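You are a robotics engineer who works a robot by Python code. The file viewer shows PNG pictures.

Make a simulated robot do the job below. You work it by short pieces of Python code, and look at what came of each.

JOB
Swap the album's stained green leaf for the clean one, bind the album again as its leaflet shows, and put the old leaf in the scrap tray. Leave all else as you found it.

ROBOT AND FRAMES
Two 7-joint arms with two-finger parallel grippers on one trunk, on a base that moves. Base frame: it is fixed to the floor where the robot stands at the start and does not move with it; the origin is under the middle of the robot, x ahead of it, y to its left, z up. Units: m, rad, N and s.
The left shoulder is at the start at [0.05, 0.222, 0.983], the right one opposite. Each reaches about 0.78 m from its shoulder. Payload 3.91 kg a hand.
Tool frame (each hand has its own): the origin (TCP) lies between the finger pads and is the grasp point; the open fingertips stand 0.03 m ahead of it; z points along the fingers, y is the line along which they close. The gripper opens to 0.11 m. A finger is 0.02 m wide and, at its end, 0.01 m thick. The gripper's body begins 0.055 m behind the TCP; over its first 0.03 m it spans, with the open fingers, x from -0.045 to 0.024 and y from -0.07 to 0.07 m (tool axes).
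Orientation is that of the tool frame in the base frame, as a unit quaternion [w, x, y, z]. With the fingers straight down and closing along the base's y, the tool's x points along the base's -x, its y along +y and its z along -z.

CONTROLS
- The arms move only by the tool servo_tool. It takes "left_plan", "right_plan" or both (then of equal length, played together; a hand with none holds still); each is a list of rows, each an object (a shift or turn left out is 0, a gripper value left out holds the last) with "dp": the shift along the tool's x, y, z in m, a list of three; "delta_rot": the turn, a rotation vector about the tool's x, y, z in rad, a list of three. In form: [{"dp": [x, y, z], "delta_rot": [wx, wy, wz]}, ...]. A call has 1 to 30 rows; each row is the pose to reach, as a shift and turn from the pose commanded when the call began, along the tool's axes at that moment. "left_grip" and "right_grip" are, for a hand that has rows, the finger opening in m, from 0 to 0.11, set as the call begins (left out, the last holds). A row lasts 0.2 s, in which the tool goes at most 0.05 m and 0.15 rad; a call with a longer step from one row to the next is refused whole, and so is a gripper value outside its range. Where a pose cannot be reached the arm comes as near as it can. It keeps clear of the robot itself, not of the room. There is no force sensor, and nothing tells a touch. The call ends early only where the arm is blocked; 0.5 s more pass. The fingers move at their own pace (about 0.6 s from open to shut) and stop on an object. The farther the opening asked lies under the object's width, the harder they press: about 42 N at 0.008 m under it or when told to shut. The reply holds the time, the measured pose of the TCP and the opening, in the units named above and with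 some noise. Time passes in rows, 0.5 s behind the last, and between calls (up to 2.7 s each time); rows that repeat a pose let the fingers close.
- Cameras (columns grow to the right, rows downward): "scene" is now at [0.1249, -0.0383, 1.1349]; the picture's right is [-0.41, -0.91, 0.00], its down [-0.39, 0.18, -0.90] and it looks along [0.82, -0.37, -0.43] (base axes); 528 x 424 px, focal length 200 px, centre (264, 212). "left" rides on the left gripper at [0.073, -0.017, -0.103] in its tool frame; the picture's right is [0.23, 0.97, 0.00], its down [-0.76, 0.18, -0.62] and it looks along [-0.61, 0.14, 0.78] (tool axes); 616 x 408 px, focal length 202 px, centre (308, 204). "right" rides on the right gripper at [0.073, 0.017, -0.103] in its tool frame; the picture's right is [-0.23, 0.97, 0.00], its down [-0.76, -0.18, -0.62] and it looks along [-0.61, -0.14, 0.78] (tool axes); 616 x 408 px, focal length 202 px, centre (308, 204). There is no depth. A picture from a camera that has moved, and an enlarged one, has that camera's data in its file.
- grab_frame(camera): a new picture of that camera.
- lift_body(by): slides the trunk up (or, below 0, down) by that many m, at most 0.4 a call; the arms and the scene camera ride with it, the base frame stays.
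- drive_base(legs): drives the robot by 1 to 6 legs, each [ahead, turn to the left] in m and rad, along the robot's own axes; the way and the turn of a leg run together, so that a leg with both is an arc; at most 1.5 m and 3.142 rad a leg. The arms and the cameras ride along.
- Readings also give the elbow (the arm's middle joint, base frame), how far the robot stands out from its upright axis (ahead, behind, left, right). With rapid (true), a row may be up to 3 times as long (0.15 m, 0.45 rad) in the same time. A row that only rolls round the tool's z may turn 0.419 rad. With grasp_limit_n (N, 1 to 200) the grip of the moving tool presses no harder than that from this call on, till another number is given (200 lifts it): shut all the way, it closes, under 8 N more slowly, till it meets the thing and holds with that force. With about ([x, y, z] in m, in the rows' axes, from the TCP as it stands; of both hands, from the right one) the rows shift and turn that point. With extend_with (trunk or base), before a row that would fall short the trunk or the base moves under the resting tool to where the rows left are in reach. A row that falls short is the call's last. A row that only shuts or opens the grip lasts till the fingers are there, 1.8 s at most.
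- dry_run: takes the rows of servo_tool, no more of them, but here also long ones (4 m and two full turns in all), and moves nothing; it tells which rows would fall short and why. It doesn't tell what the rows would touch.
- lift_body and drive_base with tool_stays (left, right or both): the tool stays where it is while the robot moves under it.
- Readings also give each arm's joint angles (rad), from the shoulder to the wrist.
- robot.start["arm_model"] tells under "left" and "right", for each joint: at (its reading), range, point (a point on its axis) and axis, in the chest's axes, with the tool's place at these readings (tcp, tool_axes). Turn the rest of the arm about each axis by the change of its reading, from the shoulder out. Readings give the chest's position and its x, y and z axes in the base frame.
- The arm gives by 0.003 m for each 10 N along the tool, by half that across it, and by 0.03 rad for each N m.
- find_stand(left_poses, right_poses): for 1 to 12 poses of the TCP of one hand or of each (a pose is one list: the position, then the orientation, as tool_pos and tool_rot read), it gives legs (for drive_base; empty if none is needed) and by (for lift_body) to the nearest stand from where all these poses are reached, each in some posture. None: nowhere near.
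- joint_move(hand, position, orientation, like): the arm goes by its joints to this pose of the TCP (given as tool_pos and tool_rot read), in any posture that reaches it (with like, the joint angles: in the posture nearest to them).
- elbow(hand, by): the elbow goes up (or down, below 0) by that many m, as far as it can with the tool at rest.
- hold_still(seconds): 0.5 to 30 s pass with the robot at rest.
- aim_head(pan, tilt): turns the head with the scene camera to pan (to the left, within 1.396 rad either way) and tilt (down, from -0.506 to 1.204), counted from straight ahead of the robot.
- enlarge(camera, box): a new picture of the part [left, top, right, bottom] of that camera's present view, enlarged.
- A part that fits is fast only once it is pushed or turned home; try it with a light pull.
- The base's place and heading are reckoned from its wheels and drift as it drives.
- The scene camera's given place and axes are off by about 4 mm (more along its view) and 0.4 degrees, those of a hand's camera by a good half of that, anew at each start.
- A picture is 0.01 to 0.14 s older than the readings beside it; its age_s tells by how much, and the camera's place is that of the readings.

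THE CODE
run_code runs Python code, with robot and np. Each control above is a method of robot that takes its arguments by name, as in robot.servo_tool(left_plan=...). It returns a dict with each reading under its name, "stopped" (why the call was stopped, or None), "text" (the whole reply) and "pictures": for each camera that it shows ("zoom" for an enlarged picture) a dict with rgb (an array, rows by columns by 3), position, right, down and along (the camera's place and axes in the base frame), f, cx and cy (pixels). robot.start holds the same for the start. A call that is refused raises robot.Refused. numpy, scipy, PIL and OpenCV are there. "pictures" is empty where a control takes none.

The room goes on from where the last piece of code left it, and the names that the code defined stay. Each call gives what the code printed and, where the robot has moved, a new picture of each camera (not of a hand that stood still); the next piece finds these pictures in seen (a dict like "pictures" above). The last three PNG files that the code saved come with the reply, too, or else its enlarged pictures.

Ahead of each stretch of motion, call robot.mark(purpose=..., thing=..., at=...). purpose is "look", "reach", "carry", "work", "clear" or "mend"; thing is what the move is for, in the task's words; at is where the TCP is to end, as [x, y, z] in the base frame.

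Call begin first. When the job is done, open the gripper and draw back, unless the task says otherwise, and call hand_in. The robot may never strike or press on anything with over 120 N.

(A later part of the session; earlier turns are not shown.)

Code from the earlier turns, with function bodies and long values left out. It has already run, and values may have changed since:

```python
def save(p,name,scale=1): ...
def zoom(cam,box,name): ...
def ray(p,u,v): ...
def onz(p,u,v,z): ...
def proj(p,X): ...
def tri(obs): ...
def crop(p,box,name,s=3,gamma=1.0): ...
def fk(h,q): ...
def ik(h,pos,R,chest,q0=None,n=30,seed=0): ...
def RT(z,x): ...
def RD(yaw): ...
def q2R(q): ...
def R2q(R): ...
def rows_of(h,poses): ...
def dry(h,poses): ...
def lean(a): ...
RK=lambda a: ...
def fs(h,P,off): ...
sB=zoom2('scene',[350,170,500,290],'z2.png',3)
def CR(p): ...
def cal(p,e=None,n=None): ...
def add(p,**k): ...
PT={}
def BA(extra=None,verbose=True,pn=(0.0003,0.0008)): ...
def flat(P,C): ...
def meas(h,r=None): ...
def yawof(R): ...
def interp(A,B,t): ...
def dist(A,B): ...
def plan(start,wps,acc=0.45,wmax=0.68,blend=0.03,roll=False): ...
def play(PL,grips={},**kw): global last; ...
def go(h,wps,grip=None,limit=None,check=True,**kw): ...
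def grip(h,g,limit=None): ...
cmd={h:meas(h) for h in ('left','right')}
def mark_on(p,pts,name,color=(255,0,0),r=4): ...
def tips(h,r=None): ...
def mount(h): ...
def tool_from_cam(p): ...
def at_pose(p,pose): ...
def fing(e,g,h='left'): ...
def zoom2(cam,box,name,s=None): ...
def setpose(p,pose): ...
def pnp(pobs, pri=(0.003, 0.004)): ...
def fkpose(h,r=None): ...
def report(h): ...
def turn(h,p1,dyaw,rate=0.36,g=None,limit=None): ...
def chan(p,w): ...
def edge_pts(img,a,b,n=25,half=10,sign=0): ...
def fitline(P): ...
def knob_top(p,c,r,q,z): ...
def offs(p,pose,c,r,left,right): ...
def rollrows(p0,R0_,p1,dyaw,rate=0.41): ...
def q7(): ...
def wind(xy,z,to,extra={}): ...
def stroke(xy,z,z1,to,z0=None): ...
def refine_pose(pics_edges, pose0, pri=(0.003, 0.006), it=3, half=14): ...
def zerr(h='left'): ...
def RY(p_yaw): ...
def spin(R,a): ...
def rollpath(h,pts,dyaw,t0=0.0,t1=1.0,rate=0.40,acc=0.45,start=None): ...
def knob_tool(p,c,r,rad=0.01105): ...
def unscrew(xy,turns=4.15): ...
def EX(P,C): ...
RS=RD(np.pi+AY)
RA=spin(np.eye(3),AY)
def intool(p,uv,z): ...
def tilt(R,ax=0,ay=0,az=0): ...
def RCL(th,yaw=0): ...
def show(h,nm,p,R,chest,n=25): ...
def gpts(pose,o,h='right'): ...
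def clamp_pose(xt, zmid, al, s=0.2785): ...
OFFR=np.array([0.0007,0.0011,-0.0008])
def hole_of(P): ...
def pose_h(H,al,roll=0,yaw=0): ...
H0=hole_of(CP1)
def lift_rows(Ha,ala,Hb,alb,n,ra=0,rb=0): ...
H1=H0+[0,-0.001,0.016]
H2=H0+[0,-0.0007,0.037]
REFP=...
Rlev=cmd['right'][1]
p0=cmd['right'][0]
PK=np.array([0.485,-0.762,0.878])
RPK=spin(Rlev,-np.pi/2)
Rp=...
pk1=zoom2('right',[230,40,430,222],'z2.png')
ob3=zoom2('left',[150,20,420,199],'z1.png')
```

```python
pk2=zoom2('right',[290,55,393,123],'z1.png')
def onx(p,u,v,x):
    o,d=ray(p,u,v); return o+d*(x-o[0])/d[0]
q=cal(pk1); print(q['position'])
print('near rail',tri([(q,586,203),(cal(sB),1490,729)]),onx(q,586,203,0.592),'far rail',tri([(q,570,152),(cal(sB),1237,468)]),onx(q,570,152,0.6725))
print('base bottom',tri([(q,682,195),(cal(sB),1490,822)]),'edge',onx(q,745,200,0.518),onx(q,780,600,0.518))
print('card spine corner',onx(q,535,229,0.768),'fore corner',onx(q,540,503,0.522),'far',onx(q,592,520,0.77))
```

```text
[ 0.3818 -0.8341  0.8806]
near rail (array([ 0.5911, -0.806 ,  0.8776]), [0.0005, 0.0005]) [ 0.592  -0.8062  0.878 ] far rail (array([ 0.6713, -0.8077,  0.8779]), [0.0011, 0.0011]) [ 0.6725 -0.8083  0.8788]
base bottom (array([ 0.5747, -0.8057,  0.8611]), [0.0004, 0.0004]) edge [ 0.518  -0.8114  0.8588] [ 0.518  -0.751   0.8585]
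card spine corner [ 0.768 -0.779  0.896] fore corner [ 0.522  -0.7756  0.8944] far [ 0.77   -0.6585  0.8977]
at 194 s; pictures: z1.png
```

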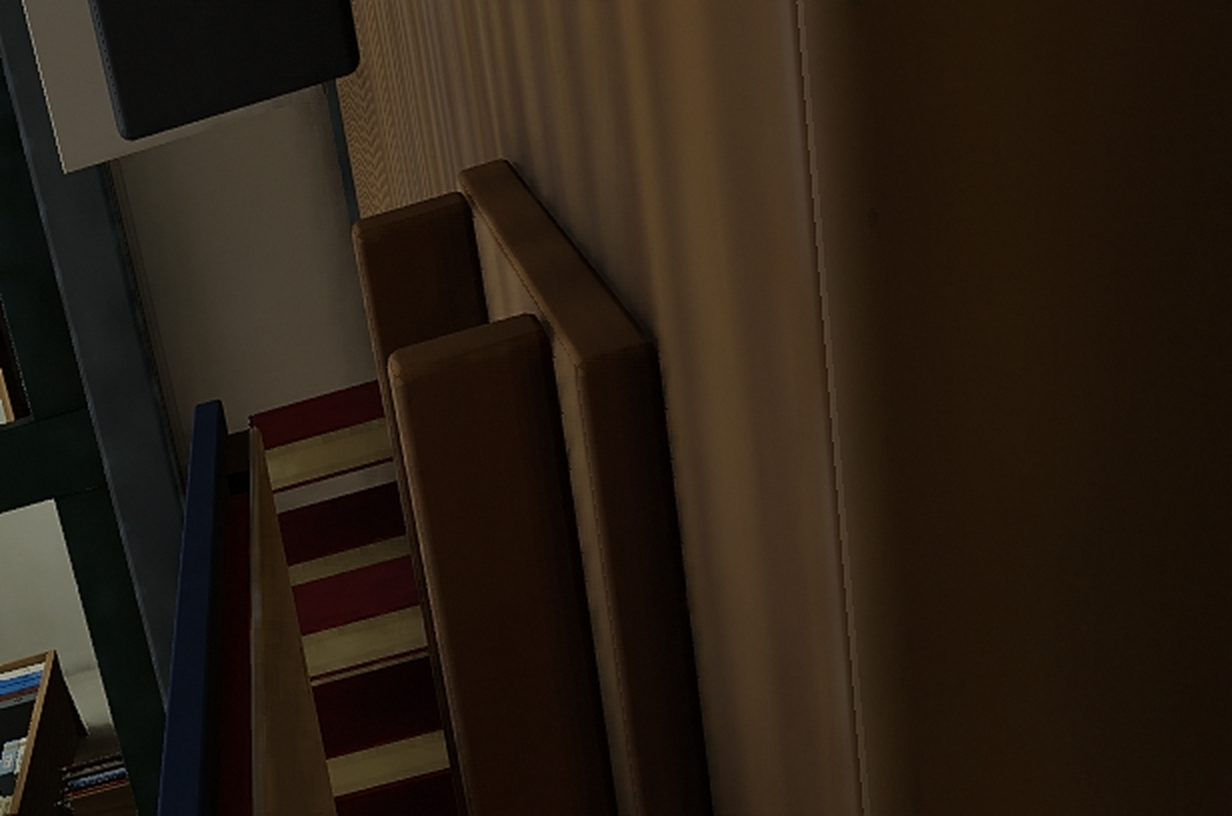

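```python
RPK2=tilt(RPK,-0.008,0.006)
go('right',[(np.r_[PK[:2],0.8802],RPK2,0.025)])
pk3=zoom2('right',[270,70,390,200],'z1.png')
PREC=cmd['right']
robot.mark(purpose='clear',thing='red leaf with spacer and cover',at=[0.445,-0.762,0.88])
play({'right':[cmd['right']]*2},{'right':0.016})
pk4=zoom2('right',[270,70,390,200],'z2.png')
sc2=zoom2('scene',[340,170,528,320],'z3.png')
```

```text
right t 195.3 cmd [ 0.485  -0.762   0.8802] err [ 1.3 -1.2  0.4] fk err [-0.3  0.3  0.9] mrad [ 1.2 -6.1 -1.1] [ 2.4 -7.7 -0.1] open 0.0024 
    q [-0.033, 1.443, -1.606, 1.346, 1.6, 1.653, -1.464] elbow [0.3184, -0.7113, 1.1633] chest z 1.2198 
right t 196.1 cmd [ 0.485  -0.762   0.8802] err [ 1.4 -1.2  0.7] fk err [-0.2 -0.3  1.3] mrad [ 1.2  1.9 -1.1] [ 2.3  1.2 -1.2] open 0.0161 
    q [-0.033, 1.45, -1.606, 1.353, 1.6, 1.644, -1.464] elbow [0.3146, -0.7132, 1.1618] chest z 1.2198
at 196 s; pictures: scene, right, z1.png, z2.png, z3.png
```

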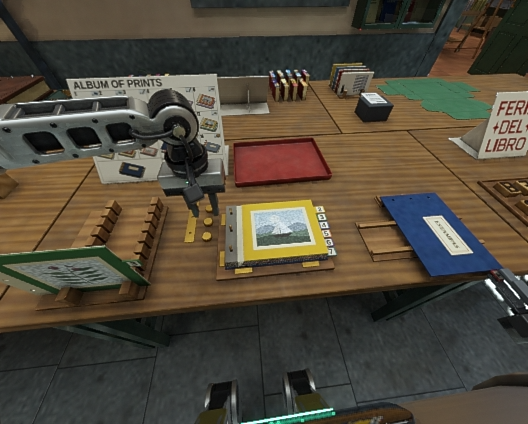

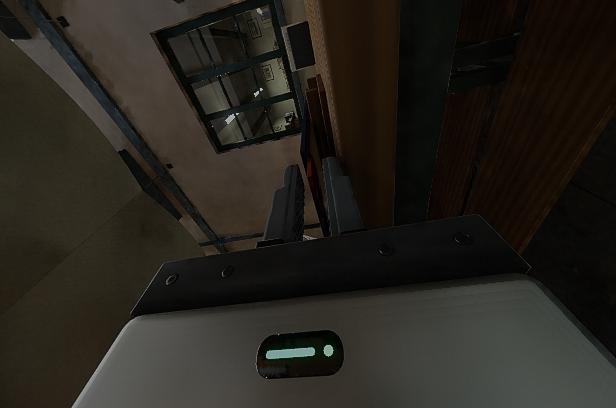

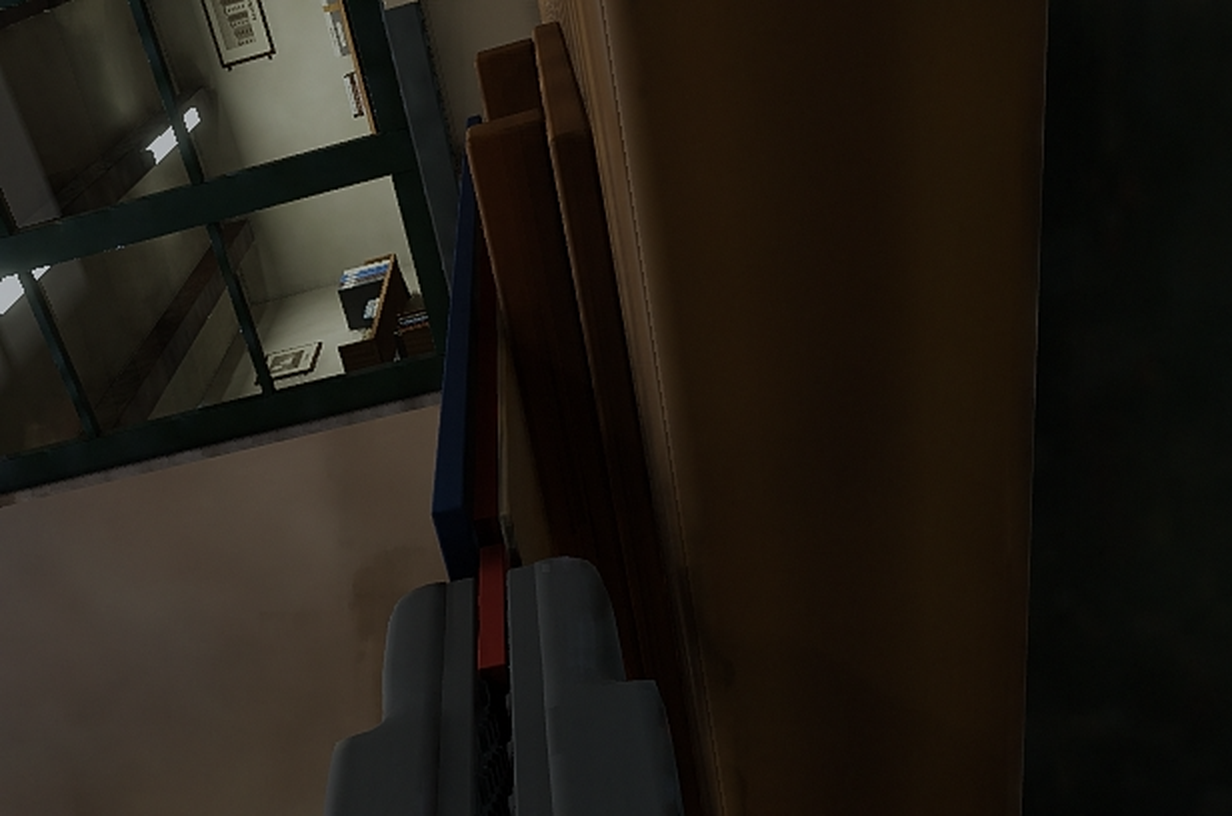

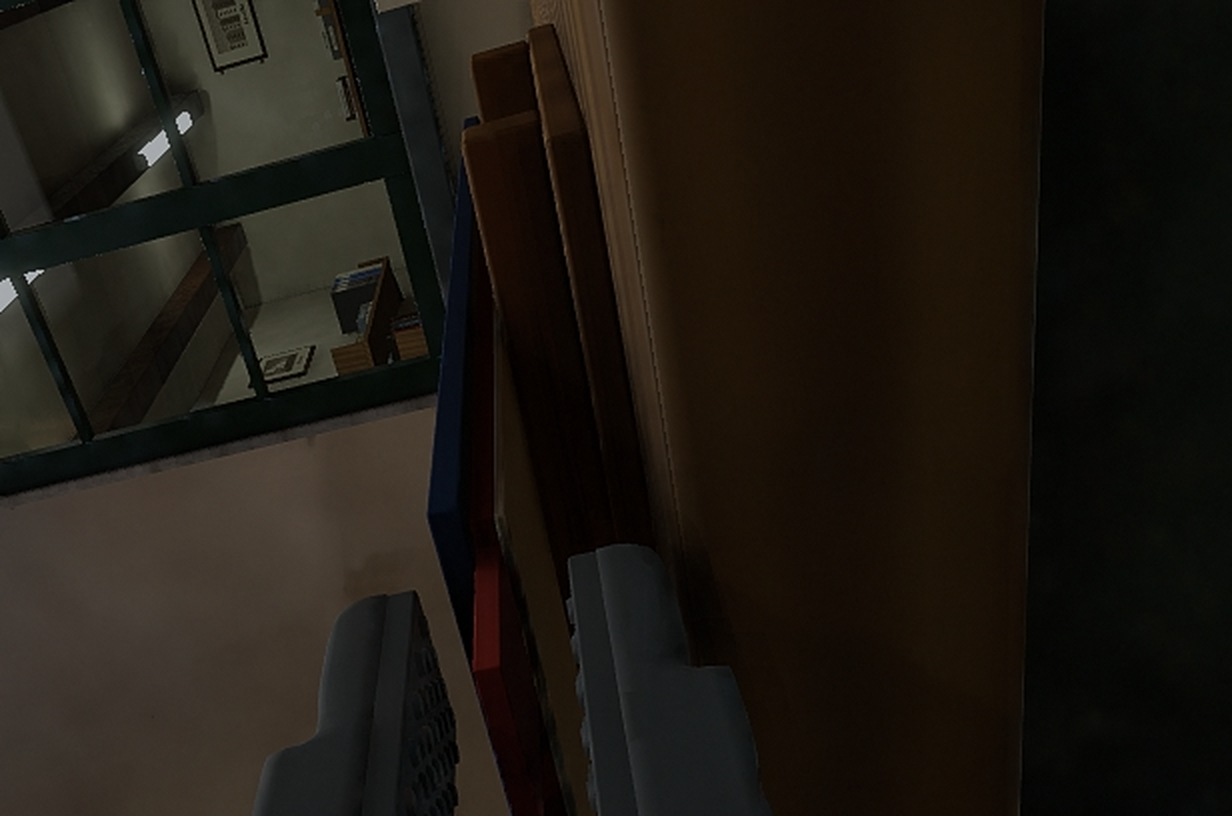

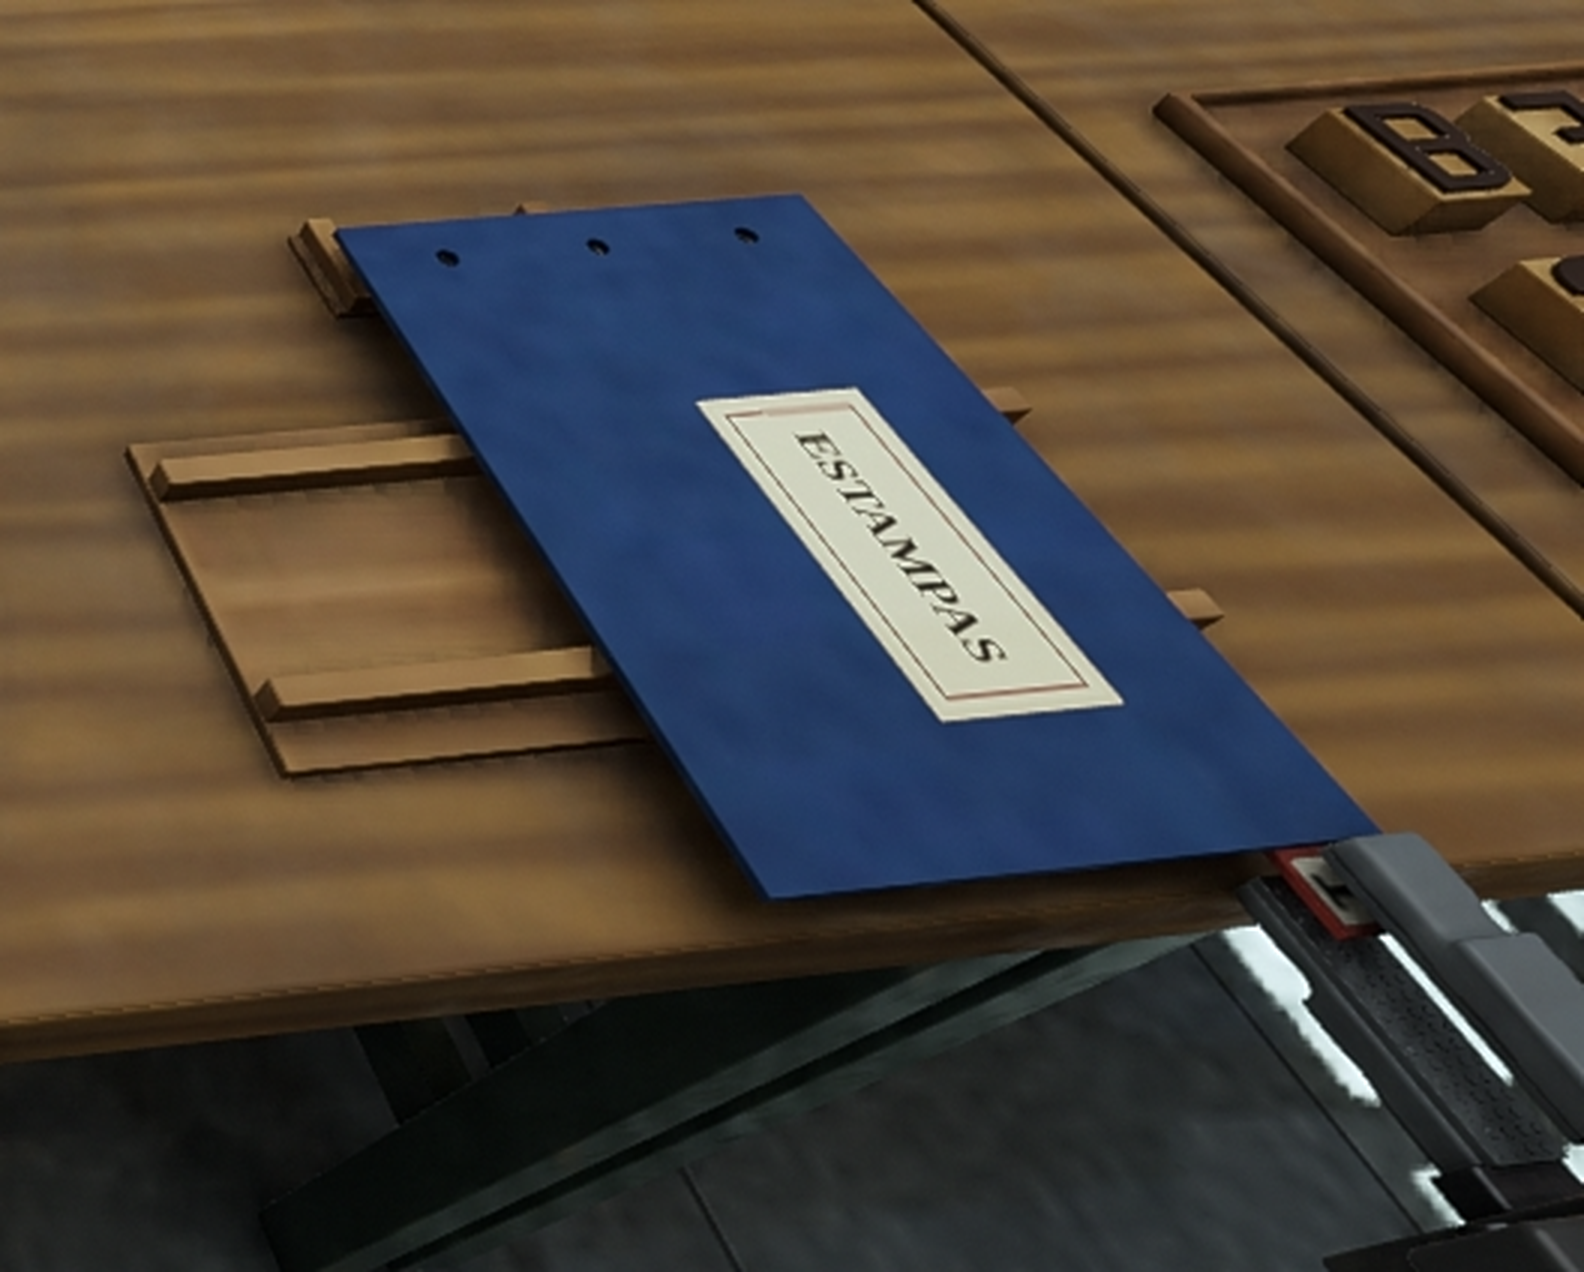

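```python
REFP['parked']=pk4
sp1=zoom2('left',[195,100,298,200],'z1.png')
Po=pnp([(ob3,PT[n],uv) for n,uv in dict(p1=(503.5,98),p2=(476.5,472),p3=(459.5,722),bLb=(693,237),bLc=(627,595)).items()],pri=(0.003,0.006)); print(Po[0][0],np.round(Po[1]*1000,1),Po[2])
q=cal(at_pose(ob3,Po[0]))
def alb(X):  # album axes about the middle post
    return RA.T@(np.array(X)-np.r_[PT['p2'][:2],0])
for n,uv in dict(spR1=(444,10),spR2=(418,760),spL1=(624,10),spL2=(552,590),mt1=(356,10),mt2=(362,749)).items(): print(n,alb(onz(q,*uv,0.9022)))
print('mount foot',alb(onz(q,361,100,0.899)),[alb(PT[n]) for n in ('p1','p3')])
```

```text
[ 0.7    -0.1117  0.9943] [-0.   0.3 -0.7 -8.7 -5.6  2.7] 0.5383617649269065
spR1 [-0.0638 -0.0144  0.9022]
spR2 [ 0.0851 -0.0141  0.9022]
spL1 [-0.0705  0.0138  0.9022]
spL2 [0.0304 0.0142 0.9022]
mt1 [-0.0606 -0.0282  0.9022]
mt2 [ 0.085  -0.0283  0.9022]
mount foot [-0.0489 -0.0285  0.899 ] [array([-0.056 , -0.    ,  0.9242]), array([0.056 , 0.    , 0.9243])]
at 196 s; pictures: z1.png
```

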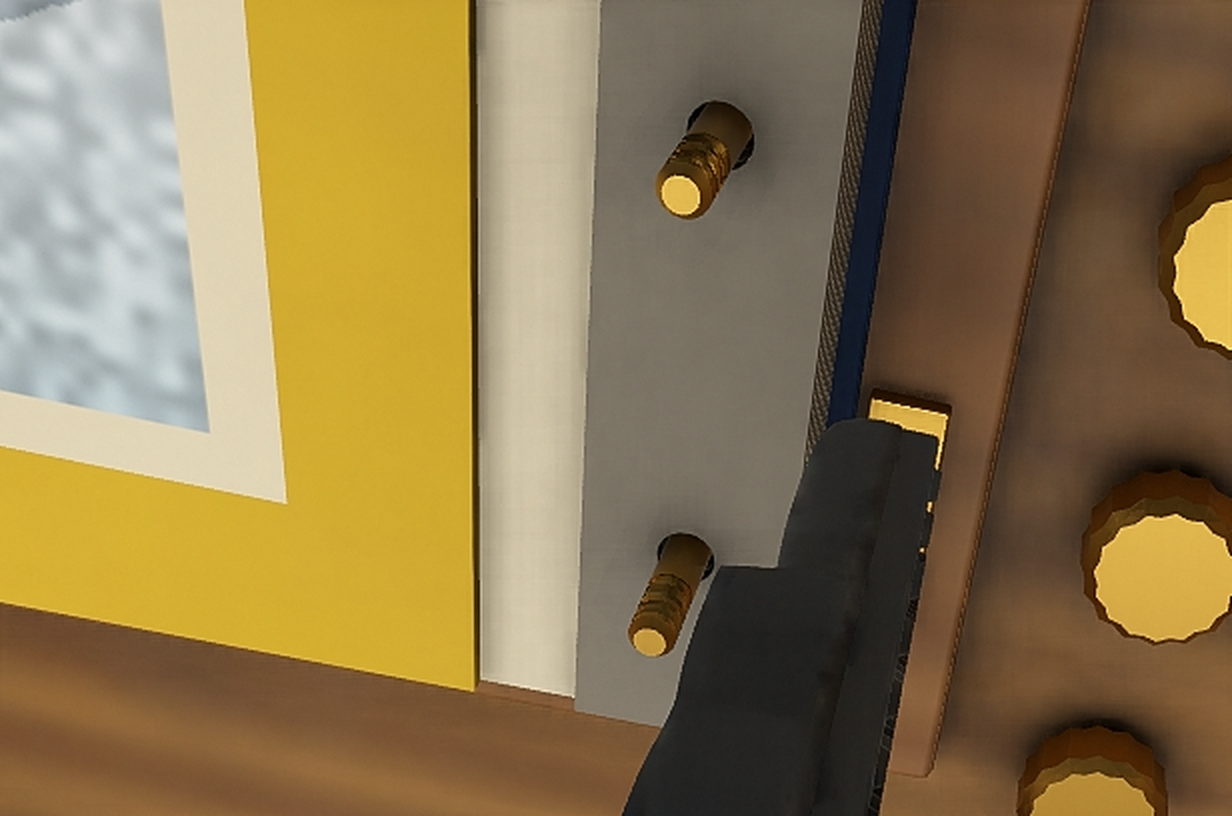

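```python
C2=clamp_pose(0.7312,0.9005,0.125); CP2=(C2[0]-OFFR+[0,0.0005,0],C2[1]); print(CP2[0])
def from_park(CP,back=0.034,Rm=None):
    p0,R0_=cmd['right']; pre=CP[0]-CP[1][:,2]*back
    return plan(cmd['right'],[(p0+[-0.04,0,0],R0_,0.12,0.012),(p0+[-0.04,0.0,0.10],R0_,0.2,0.04),((0.60,-0.63,0.985),spin(Rlev,-0.8),0.2,0.08),(pre+[0,-0.01,0.035],CP[1],0.2,0.02),(pre,CP[1],0.1)],acc=0.4)
Rp=from_park(CP2); print(len(Rp),dry('right',Rp))
for P in Rp[::2]:
    g=gpts(P,0.016); m=g[:,0]>0.49; print(np.round(P[0],3),round(g[m,2].min(),3) if m.any() else None)
SC=np.array([0.6886,-0.1600])
Lp=plan(cmd['left'],[(np.r_[SC,0.975],RS,0.1,0.015),(np.r_[SC,0.940],RS,0.06)])
robot.mark(purpose='reach',thing='spacer on the yellow leaf',at=[0.6886,-0.16,0.9293])
play({'left':Lp,'right':Rp},{'left':0.0325})
y6=zoom2('left',[250,130,370,225],'z1.png')
y4=zoom2('left',[240,20,420,235],'z2.png')
```

```text
[ 0.7301 -0.4236  0.936 ]
20 every row is in reach
[ 0.478 -0.762  0.88 ] 0.861
[ 0.445 -0.762  0.904] None
[ 0.456 -0.752  0.976] None
[ 0.504 -0.711  0.982] 0.957
[ 0.553 -0.67   0.984] 0.913
[ 0.598 -0.628  0.984] 0.913
[ 0.639 -0.581  0.982] 0.913
[ 0.677 -0.533  0.979] 0.913
[ 0.715 -0.486  0.976] 0.913
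[ 0.729 -0.459  0.947] 0.885
left t 200.6 cmd [ 0.6886 -0.16    0.94  ] err [-1.1 -2.1  0.8] fk err [-1.7 -1.1 -1.4] mrad [-0.  -2.   1.8] [ 1.1 -3.   1.2] open 0.0333 
    q [1.442, 0.354, -1.702, 1.674, -1.714, 1.41, -1.817] elbow [0.6048, 0.1113, 1.1801] chest z 1.2168 
right t 200.6 cmd [ 0.7295 -0.4573  0.9402] err [-0.1  0.1 -1.6] fk err [-1.1  0.3 -2.3] mrad [ 1.9  1.6 -0.1] [2.7 0.2 1.7] open 0.0161 
    q [0.742, 0.89, -1.04, 1.007, -0.433, 1.468, -0.377] elbow [0.462, -0.6401, 1.0785] chest z 1.2168
at 201 s; pictures: scene, right, left, z1.png, z2.png
```

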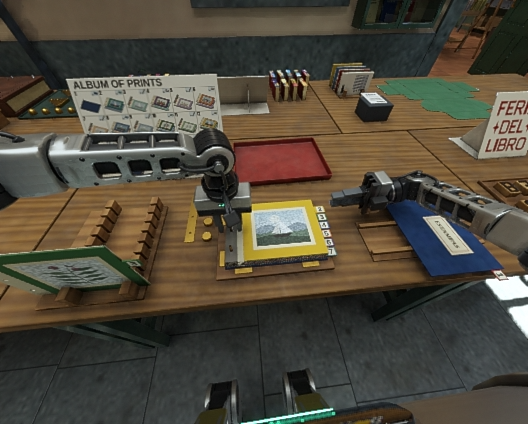

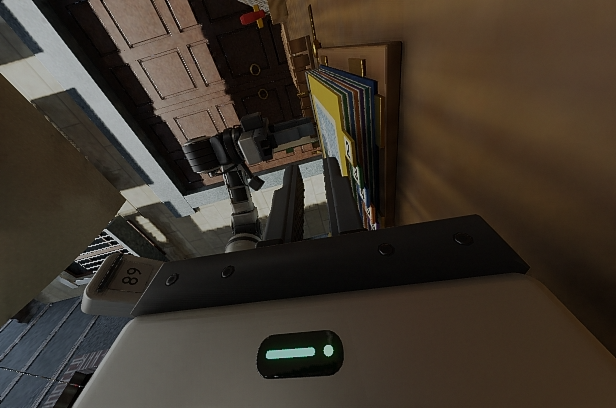

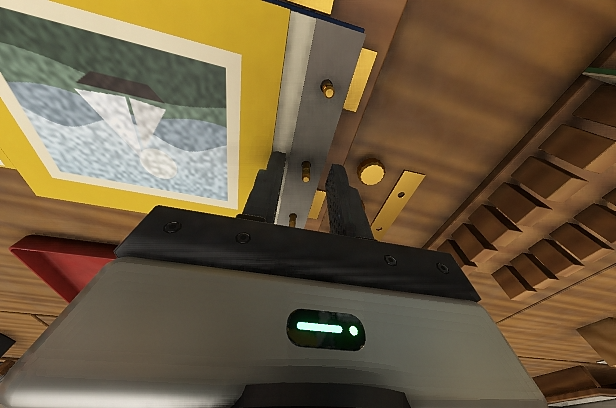

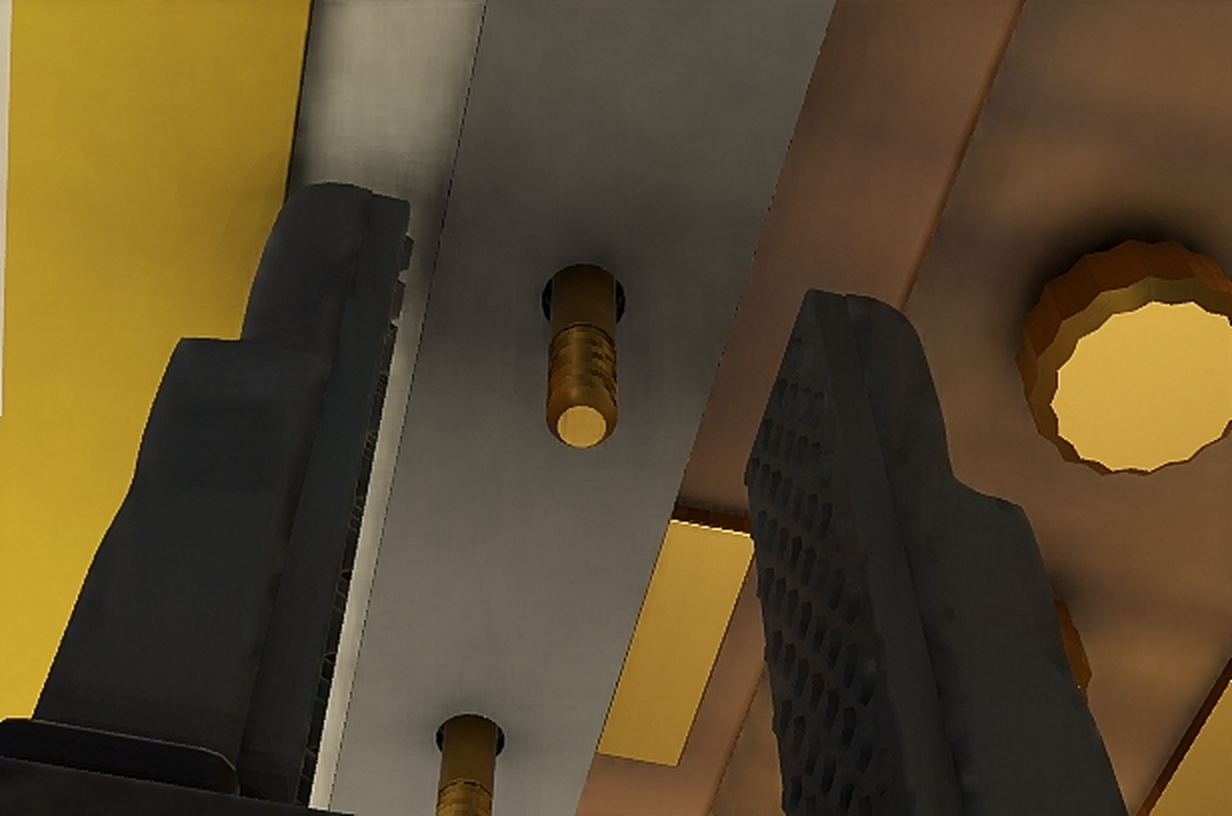

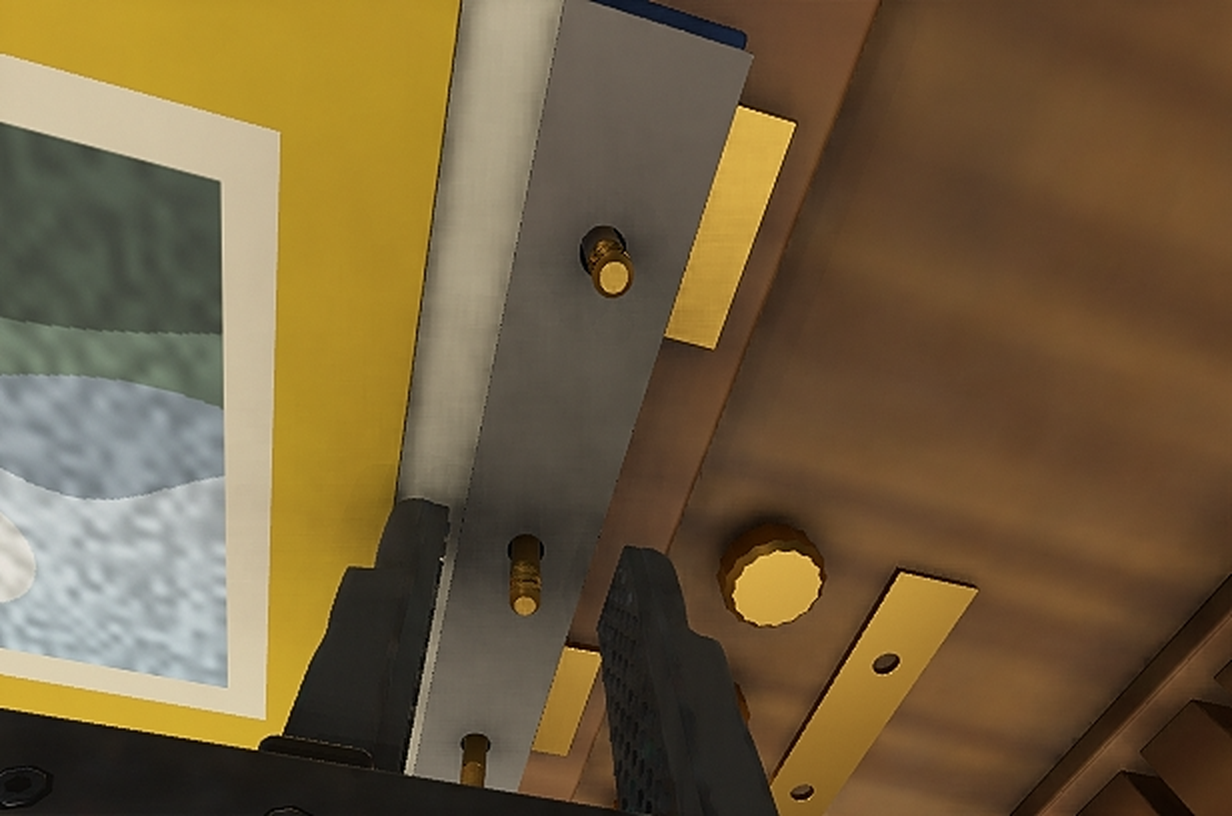

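```python
import inspect
print(cmd['left'][0], cmd['right'][0])
y1=zoom2('left',[150,20,450,235],'z1.png')
y2=zoom2('right',[150,20,450,235],'z2.png')
y3=zoom2('scene',[100,60,430,324],'z3.png')
```

```text
[ 0.6886 -0.16    0.94  ] [ 0.7295 -0.4573  0.9402]
at 201 s; pictures: z1.png, z2.png, z3.png
```

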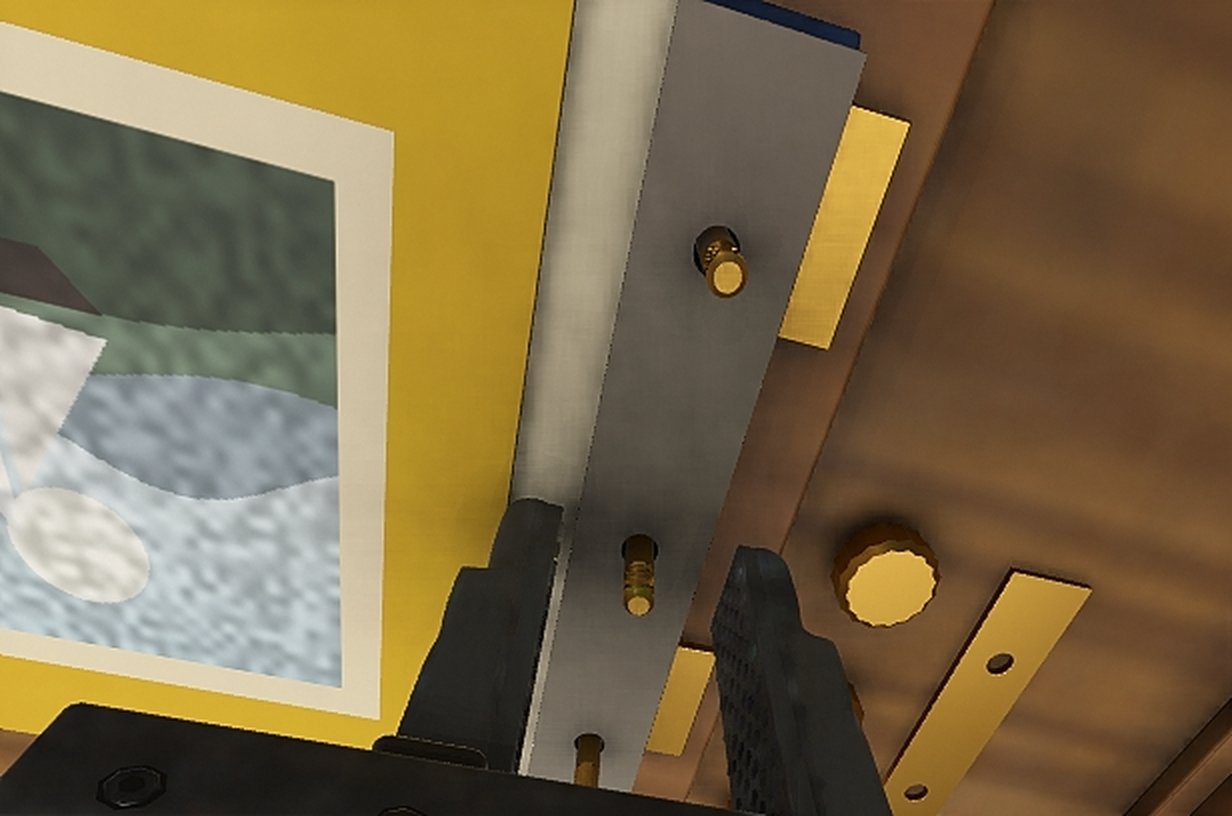

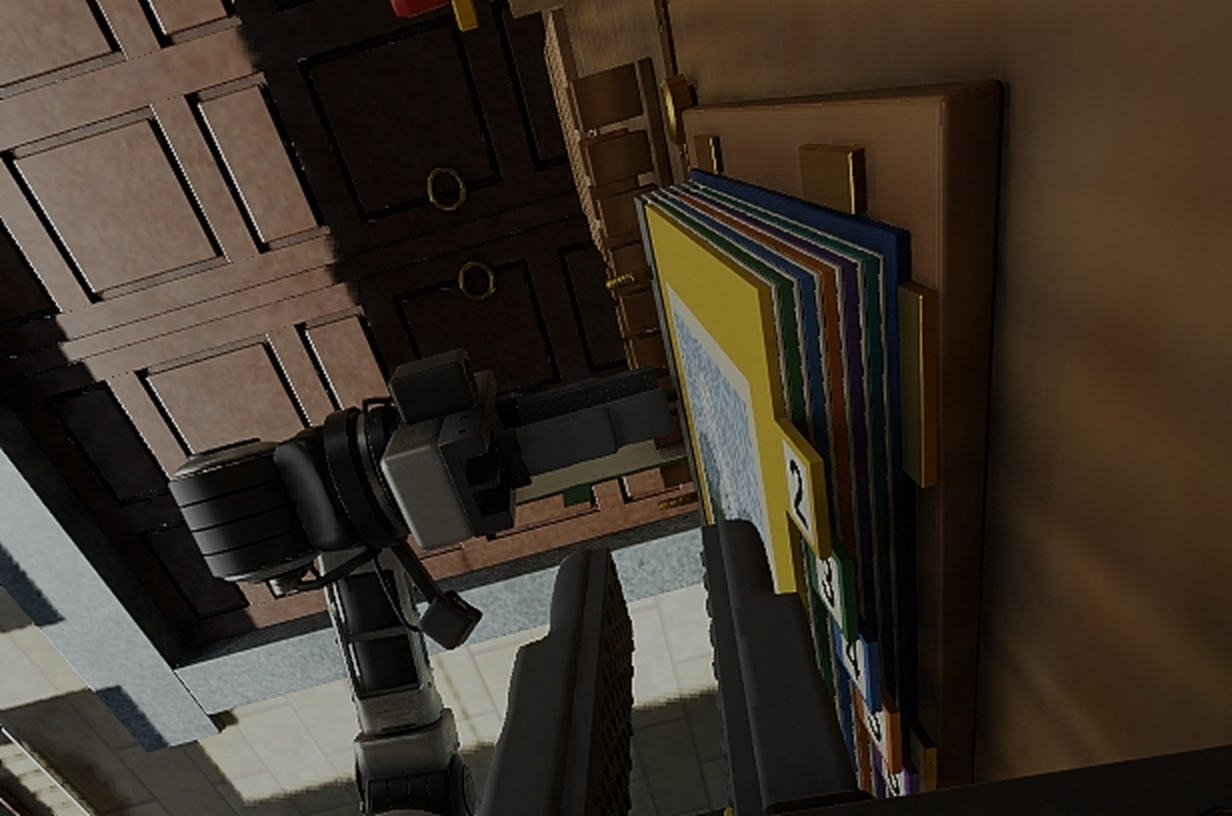

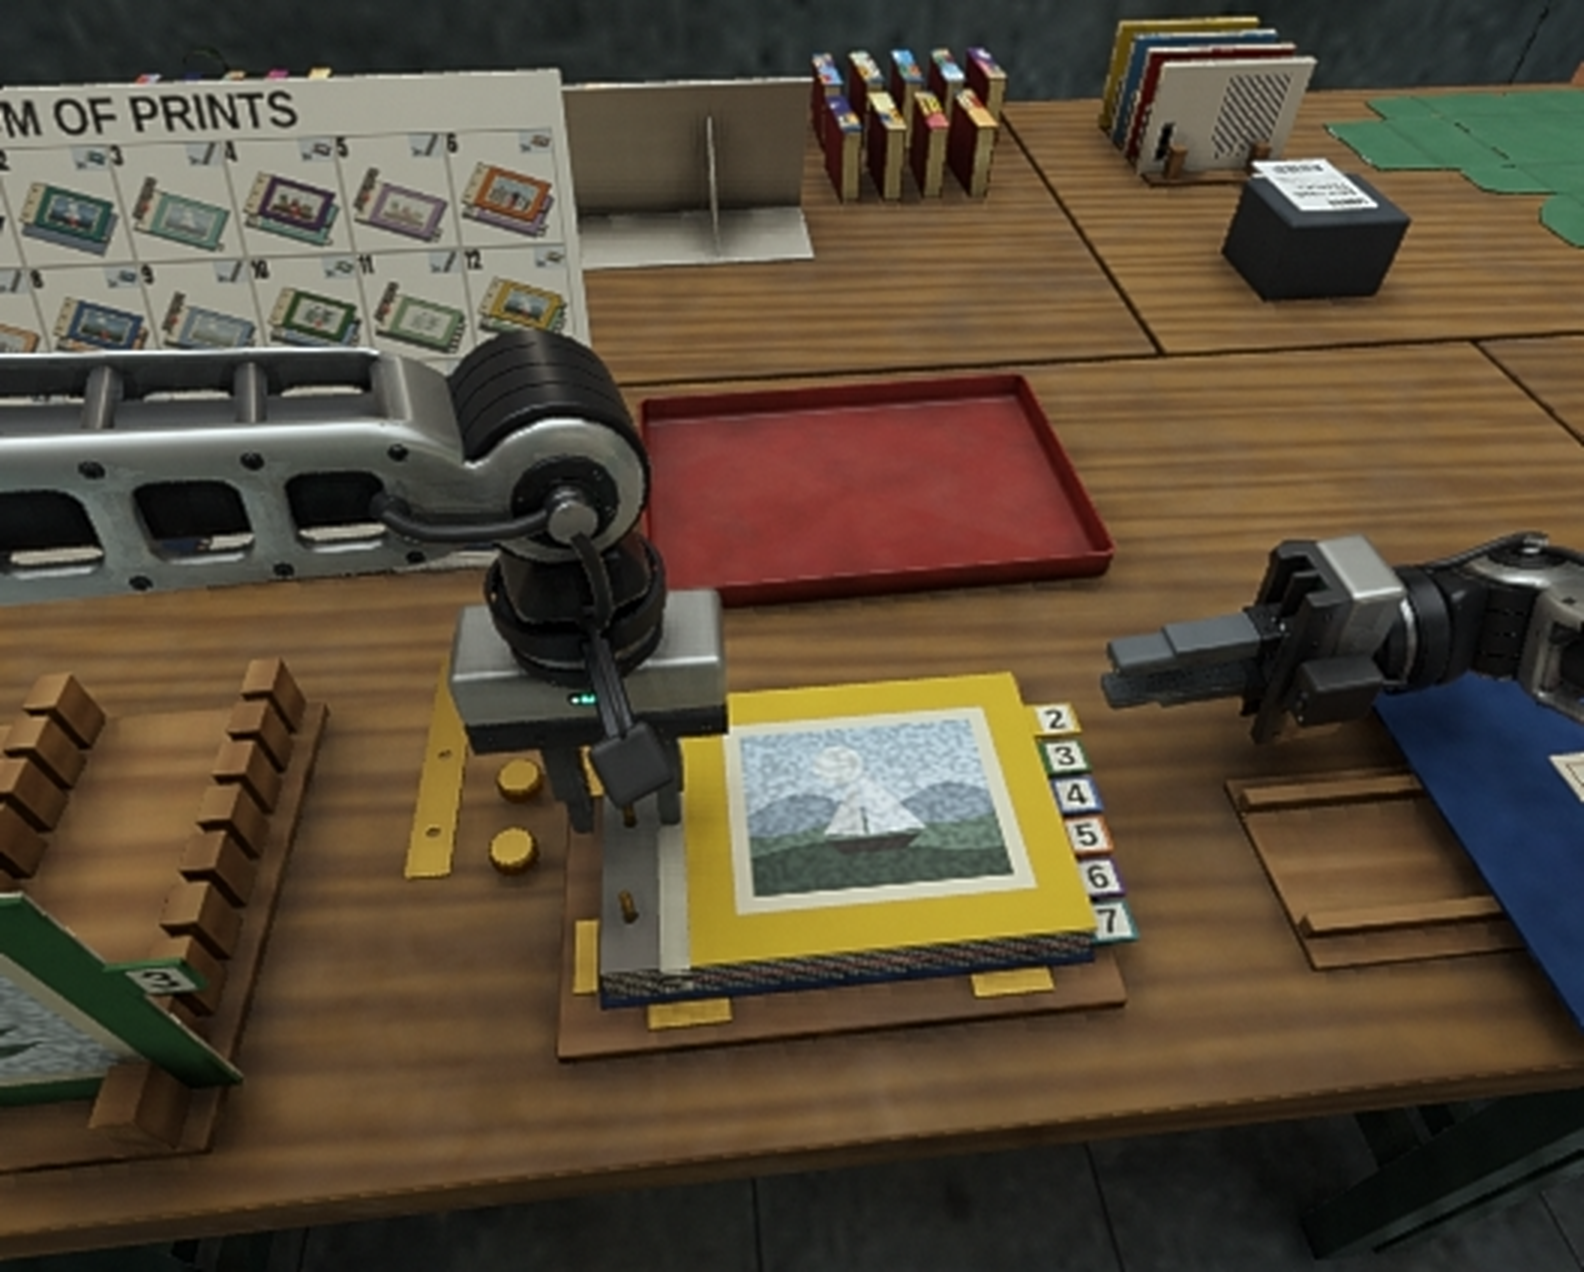

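```python
print({k:np.round(v,4) for k,v in PT.items()})
P,x,r=pnp([(y1,PT['p1'],np.array([727,277])),(y1,PT['p2'],np.array([638.5,605])),(y1,PT['bLa'],np.array([910,122])),(y1,PT['bLb'],np.array([826,349]))])
print(np.round(P[0],4),np.round(x,4),r)
q=cal(at_pose(y1,P))
for uv in [(671,30),(600,400),(580,520),(852,105),(780,335),(720,530),(570,30),(513,480)]:
    X=onz(q,*uv,0.902) if True else None
    print(uv,np.round(X,4),np.round(RA.T@(X-PT['p2']),4))
```

```text
{'cFL': array([ 0.7773, -0.1443,  0.9103]), 'cFR': array([ 0.7722, -0.3924,  0.9103]), 'cNL': array([ 0.5999, -0.1406,  0.9105]), 'cNR': array([ 0.5946, -0.3883,  0.9103]), 'k1': array([ 0.632 , -0.1591,  0.9284]), 'k2': array([ 0.6884, -0.1601,  0.9284]), 'k3': array([ 0.7443, -0.1615,  0.9285]), 'lFL': array([ 0.735 , -0.2313,  0.9106]), 'lFR': array([ 0.7325, -0.3478,  0.9106]), 'lNL': array([ 0.6788, -0.2302,  0.9106]), 'lNR': array([ 0.6762, -0.3465,  0.9107]), 'sFL': array([ 0.7732, -0.1501,  0.9135]), 'sFR': array([ 0.7728, -0.1739,  0.9136]), 'sNL': array([ 0.6036, -0.1466,  0.9136]), 'sNR': array([ 0.6031, -0.1704,  0.9135]), 't1F': array([ 0.7643, -0.4163,  0.9064]), 't1N': array([ 0.7424, -0.4155,  0.9063]), 't2F': array([ 0.7406, -0.4158,  0.902 ]), 't2N': array([ 0.7189, -0.4152,  0.9022]), 't3F': array([ 0.716 , -0.4152,  0.8989]), 't3N': array([ 0.6954, -0.4147,  0.8972]), 'bLa': array([ 0.6092, -0.1281,  0.8742]), 'bLb': array([ 0.6485, -0.1289,  0.8749]), 'bLc': array([ 0.7297, -0.1307,  0.8734]), 'bLd': array([ 0.7687, -0.1314,  0.8745]), 'bNa': array([ 0.5869, -0.1643,  0.8741]), 'bNb': array([ 0.5859, -0.204 ,  0.8731]), 'h2': array([ 0.6881, -0.1604,  0.9137]), 'h3': array([ 0.744 , -0.1616,  0.9136]), 'p1': array([ 0.6321, -0.1593,  0.9242]), 'p2': array([ 0.688 , -0.1604,  0.9242]),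 'p3': array([ 0.744 , -0.1615,  0.9243])}
[ 0.6884 -0.1597  0.9396] [-0.0002  0.0003 -0.0004 -0.0031 -0.0049  0.0025] 0.6810694729316568
(671, 30) [ 0.6073 -0.1729  0.902 ] [-0.0805 -0.0141 -0.0222]
(600, 400) [ 0.6599 -0.1738  0.902 ] [-0.0278 -0.0139 -0.0222]
(580, 520) [ 0.6843 -0.1736  0.902 ] [-0.0035 -0.0133 -0.0222]
(852, 105) [ 0.6098 -0.1447  0.902 ] [-0.0785  0.0142 -0.0222]
(780, 335) [ 0.6424 -0.145   0.902 ] [-0.046   0.0145 -0.0222]
(720, 530) [ 0.6804 -0.1452  0.902 ] [-0.0079  0.015  -0.0222]
(570, 30) [ 0.6103 -0.1869  0.902 ] [-0.0772 -0.028  -0.0222]
(513, 480) [ 0.6787 -0.1878  0.902 ] [-0.0088 -0.0276 -0.0222]
at 201 s; pictures: none, as the robot has not moved
```

```python
GS13=np.array([0.6884,-0.1603,0.9293])
robot.mark(purpose='reach',thing='spacer on the yellow leaf',at=[float(v) for v in GS13])
go('left',[(GS13,RS,0.03)])
play({'left':[cmd['left']]},{'left':0.022})
y1=zoom2('left',[150,20,450,235],'z1.png')
y2=zoom2('right',[250,80,370,180],'z2.png')
```

```text
left t 201.5 cmd [ 0.6884 -0.1603  0.9293] err [-1.4 -0.2 -0.1] fk err [-1.4 -1.4 -0.6] mrad [-0.  -4.   1.8] [-0.9 -3.3  1.9] open 0.0332 
    q [1.424, 0.349, -1.712, 1.662, -1.731, 1.393, -1.819] elbow [0.603, 0.11, 1.173] chest z 1.2169 
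left t 202.3 cmd [ 0.6884 -0.1603  0.9293] err [-1.4 -0.7 -0.1] fk err [-1.8 -1.2 -1.4] mrad [-4.  -4.  -0.2] [-2.6 -1.7  1.8] open 0.0269 
    q [1.422, 0.351, -1.712, 1.663, -1.731, 1.391, -1.82] elbow [0.602, 0.1065, 1.1712] chest z 1.2168
at 202 s; pictures: scene, left, z1.png, z2.png
```

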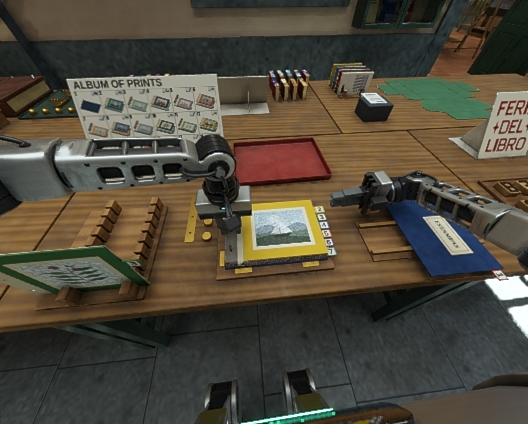

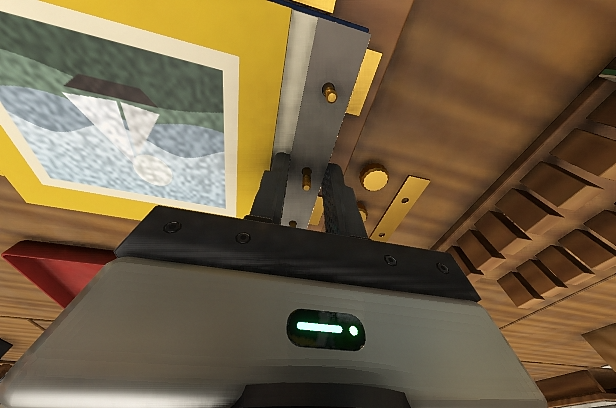

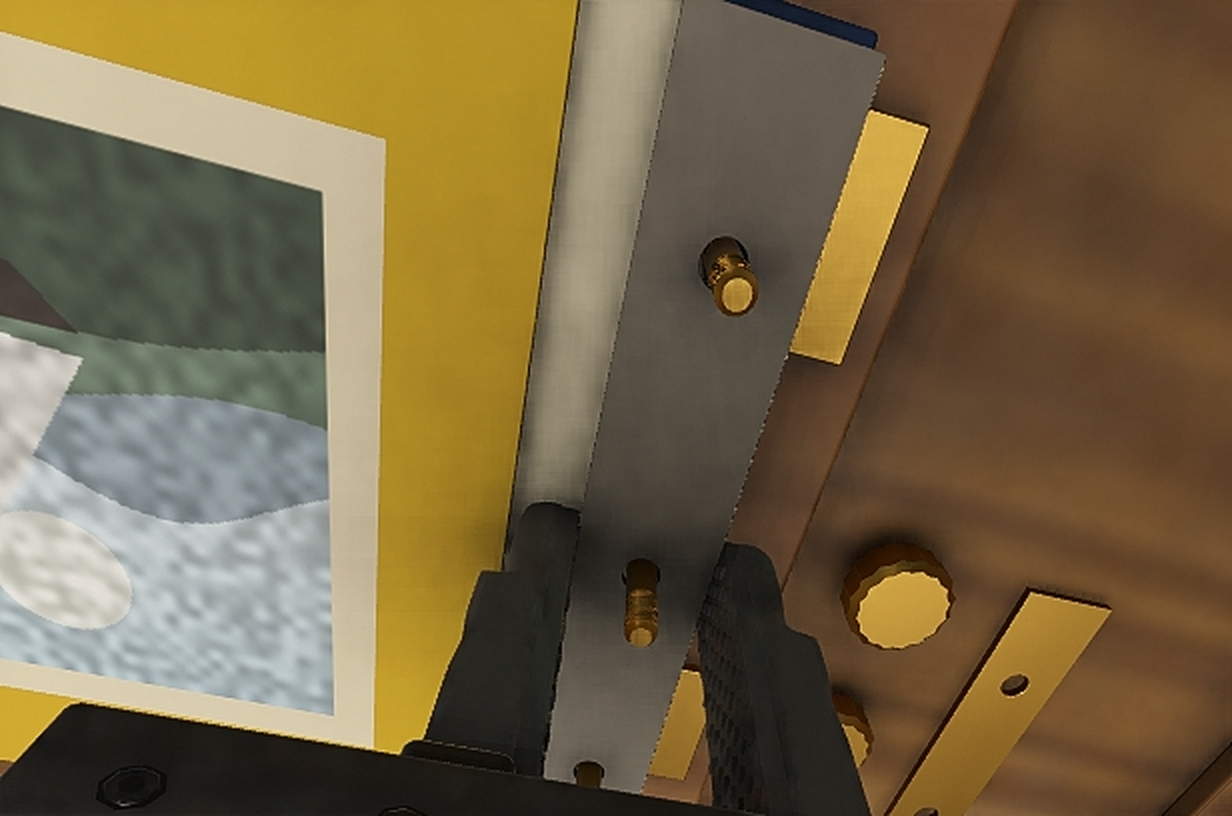

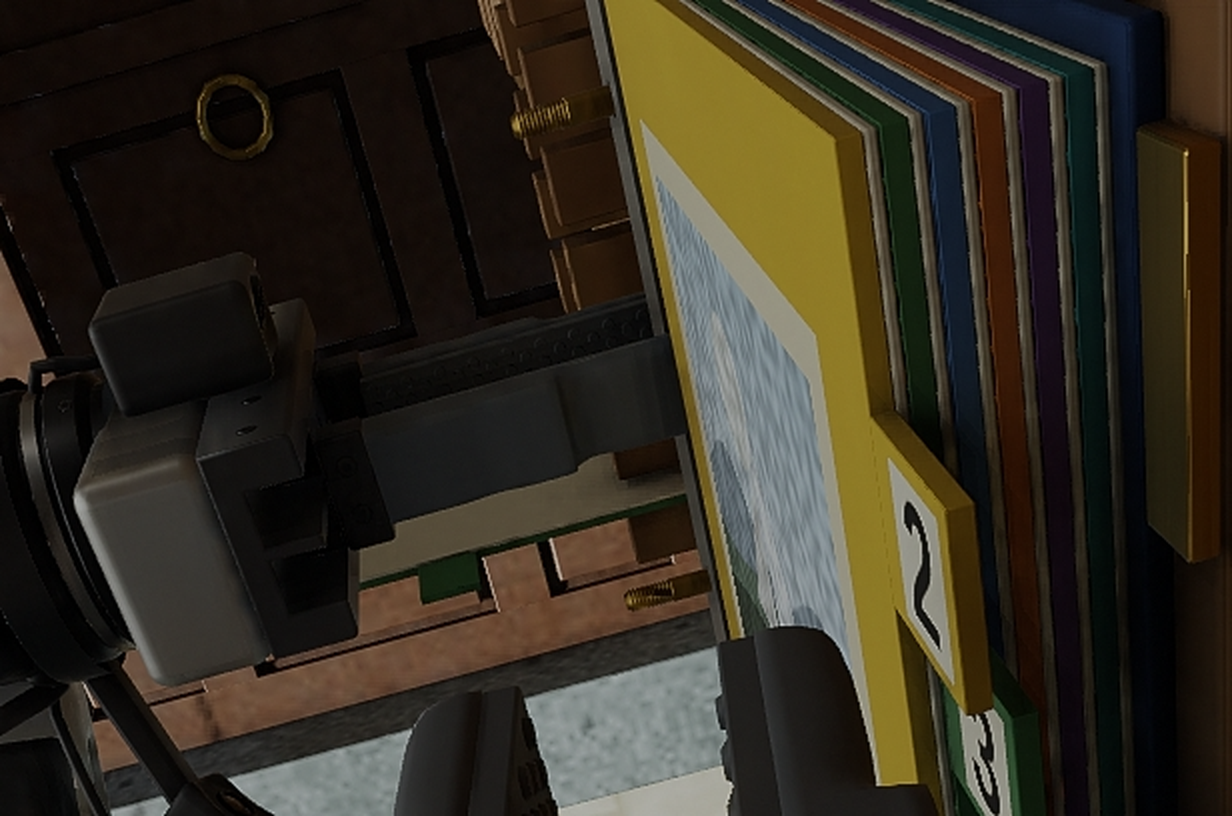

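```python
robot.mark(purpose='carry',thing='spacer on the yellow leaf',at=[0.78,-0.002,0.889])
go('left',[(GS13+[0.0003,0.0002,0.0297],RS,0.035)])
y1=zoom2('left',[150,20,450,235],'z1.png')
y2=zoom2('right',[220,80,340,180],'z2.png')
REF_sp13=y1
```

```text
left t 203.7 cmd [ 0.6887 -0.1601  0.959 ] err [-1.5 -0.8  0.2] fk err [-2.6 -0.2 -1.4] mrad [-4.  -2.  -0.2] [-1.3 -0.5  2. ] open 0.0267 
    q [1.471, 0.365, -1.676, 1.696, -1.682, 1.442, -1.813] elbow [0.6044, 0.1145, 1.1903] chest z 1.2168
at 204 s; pictures: scene, left, z1.png, z2.png
```

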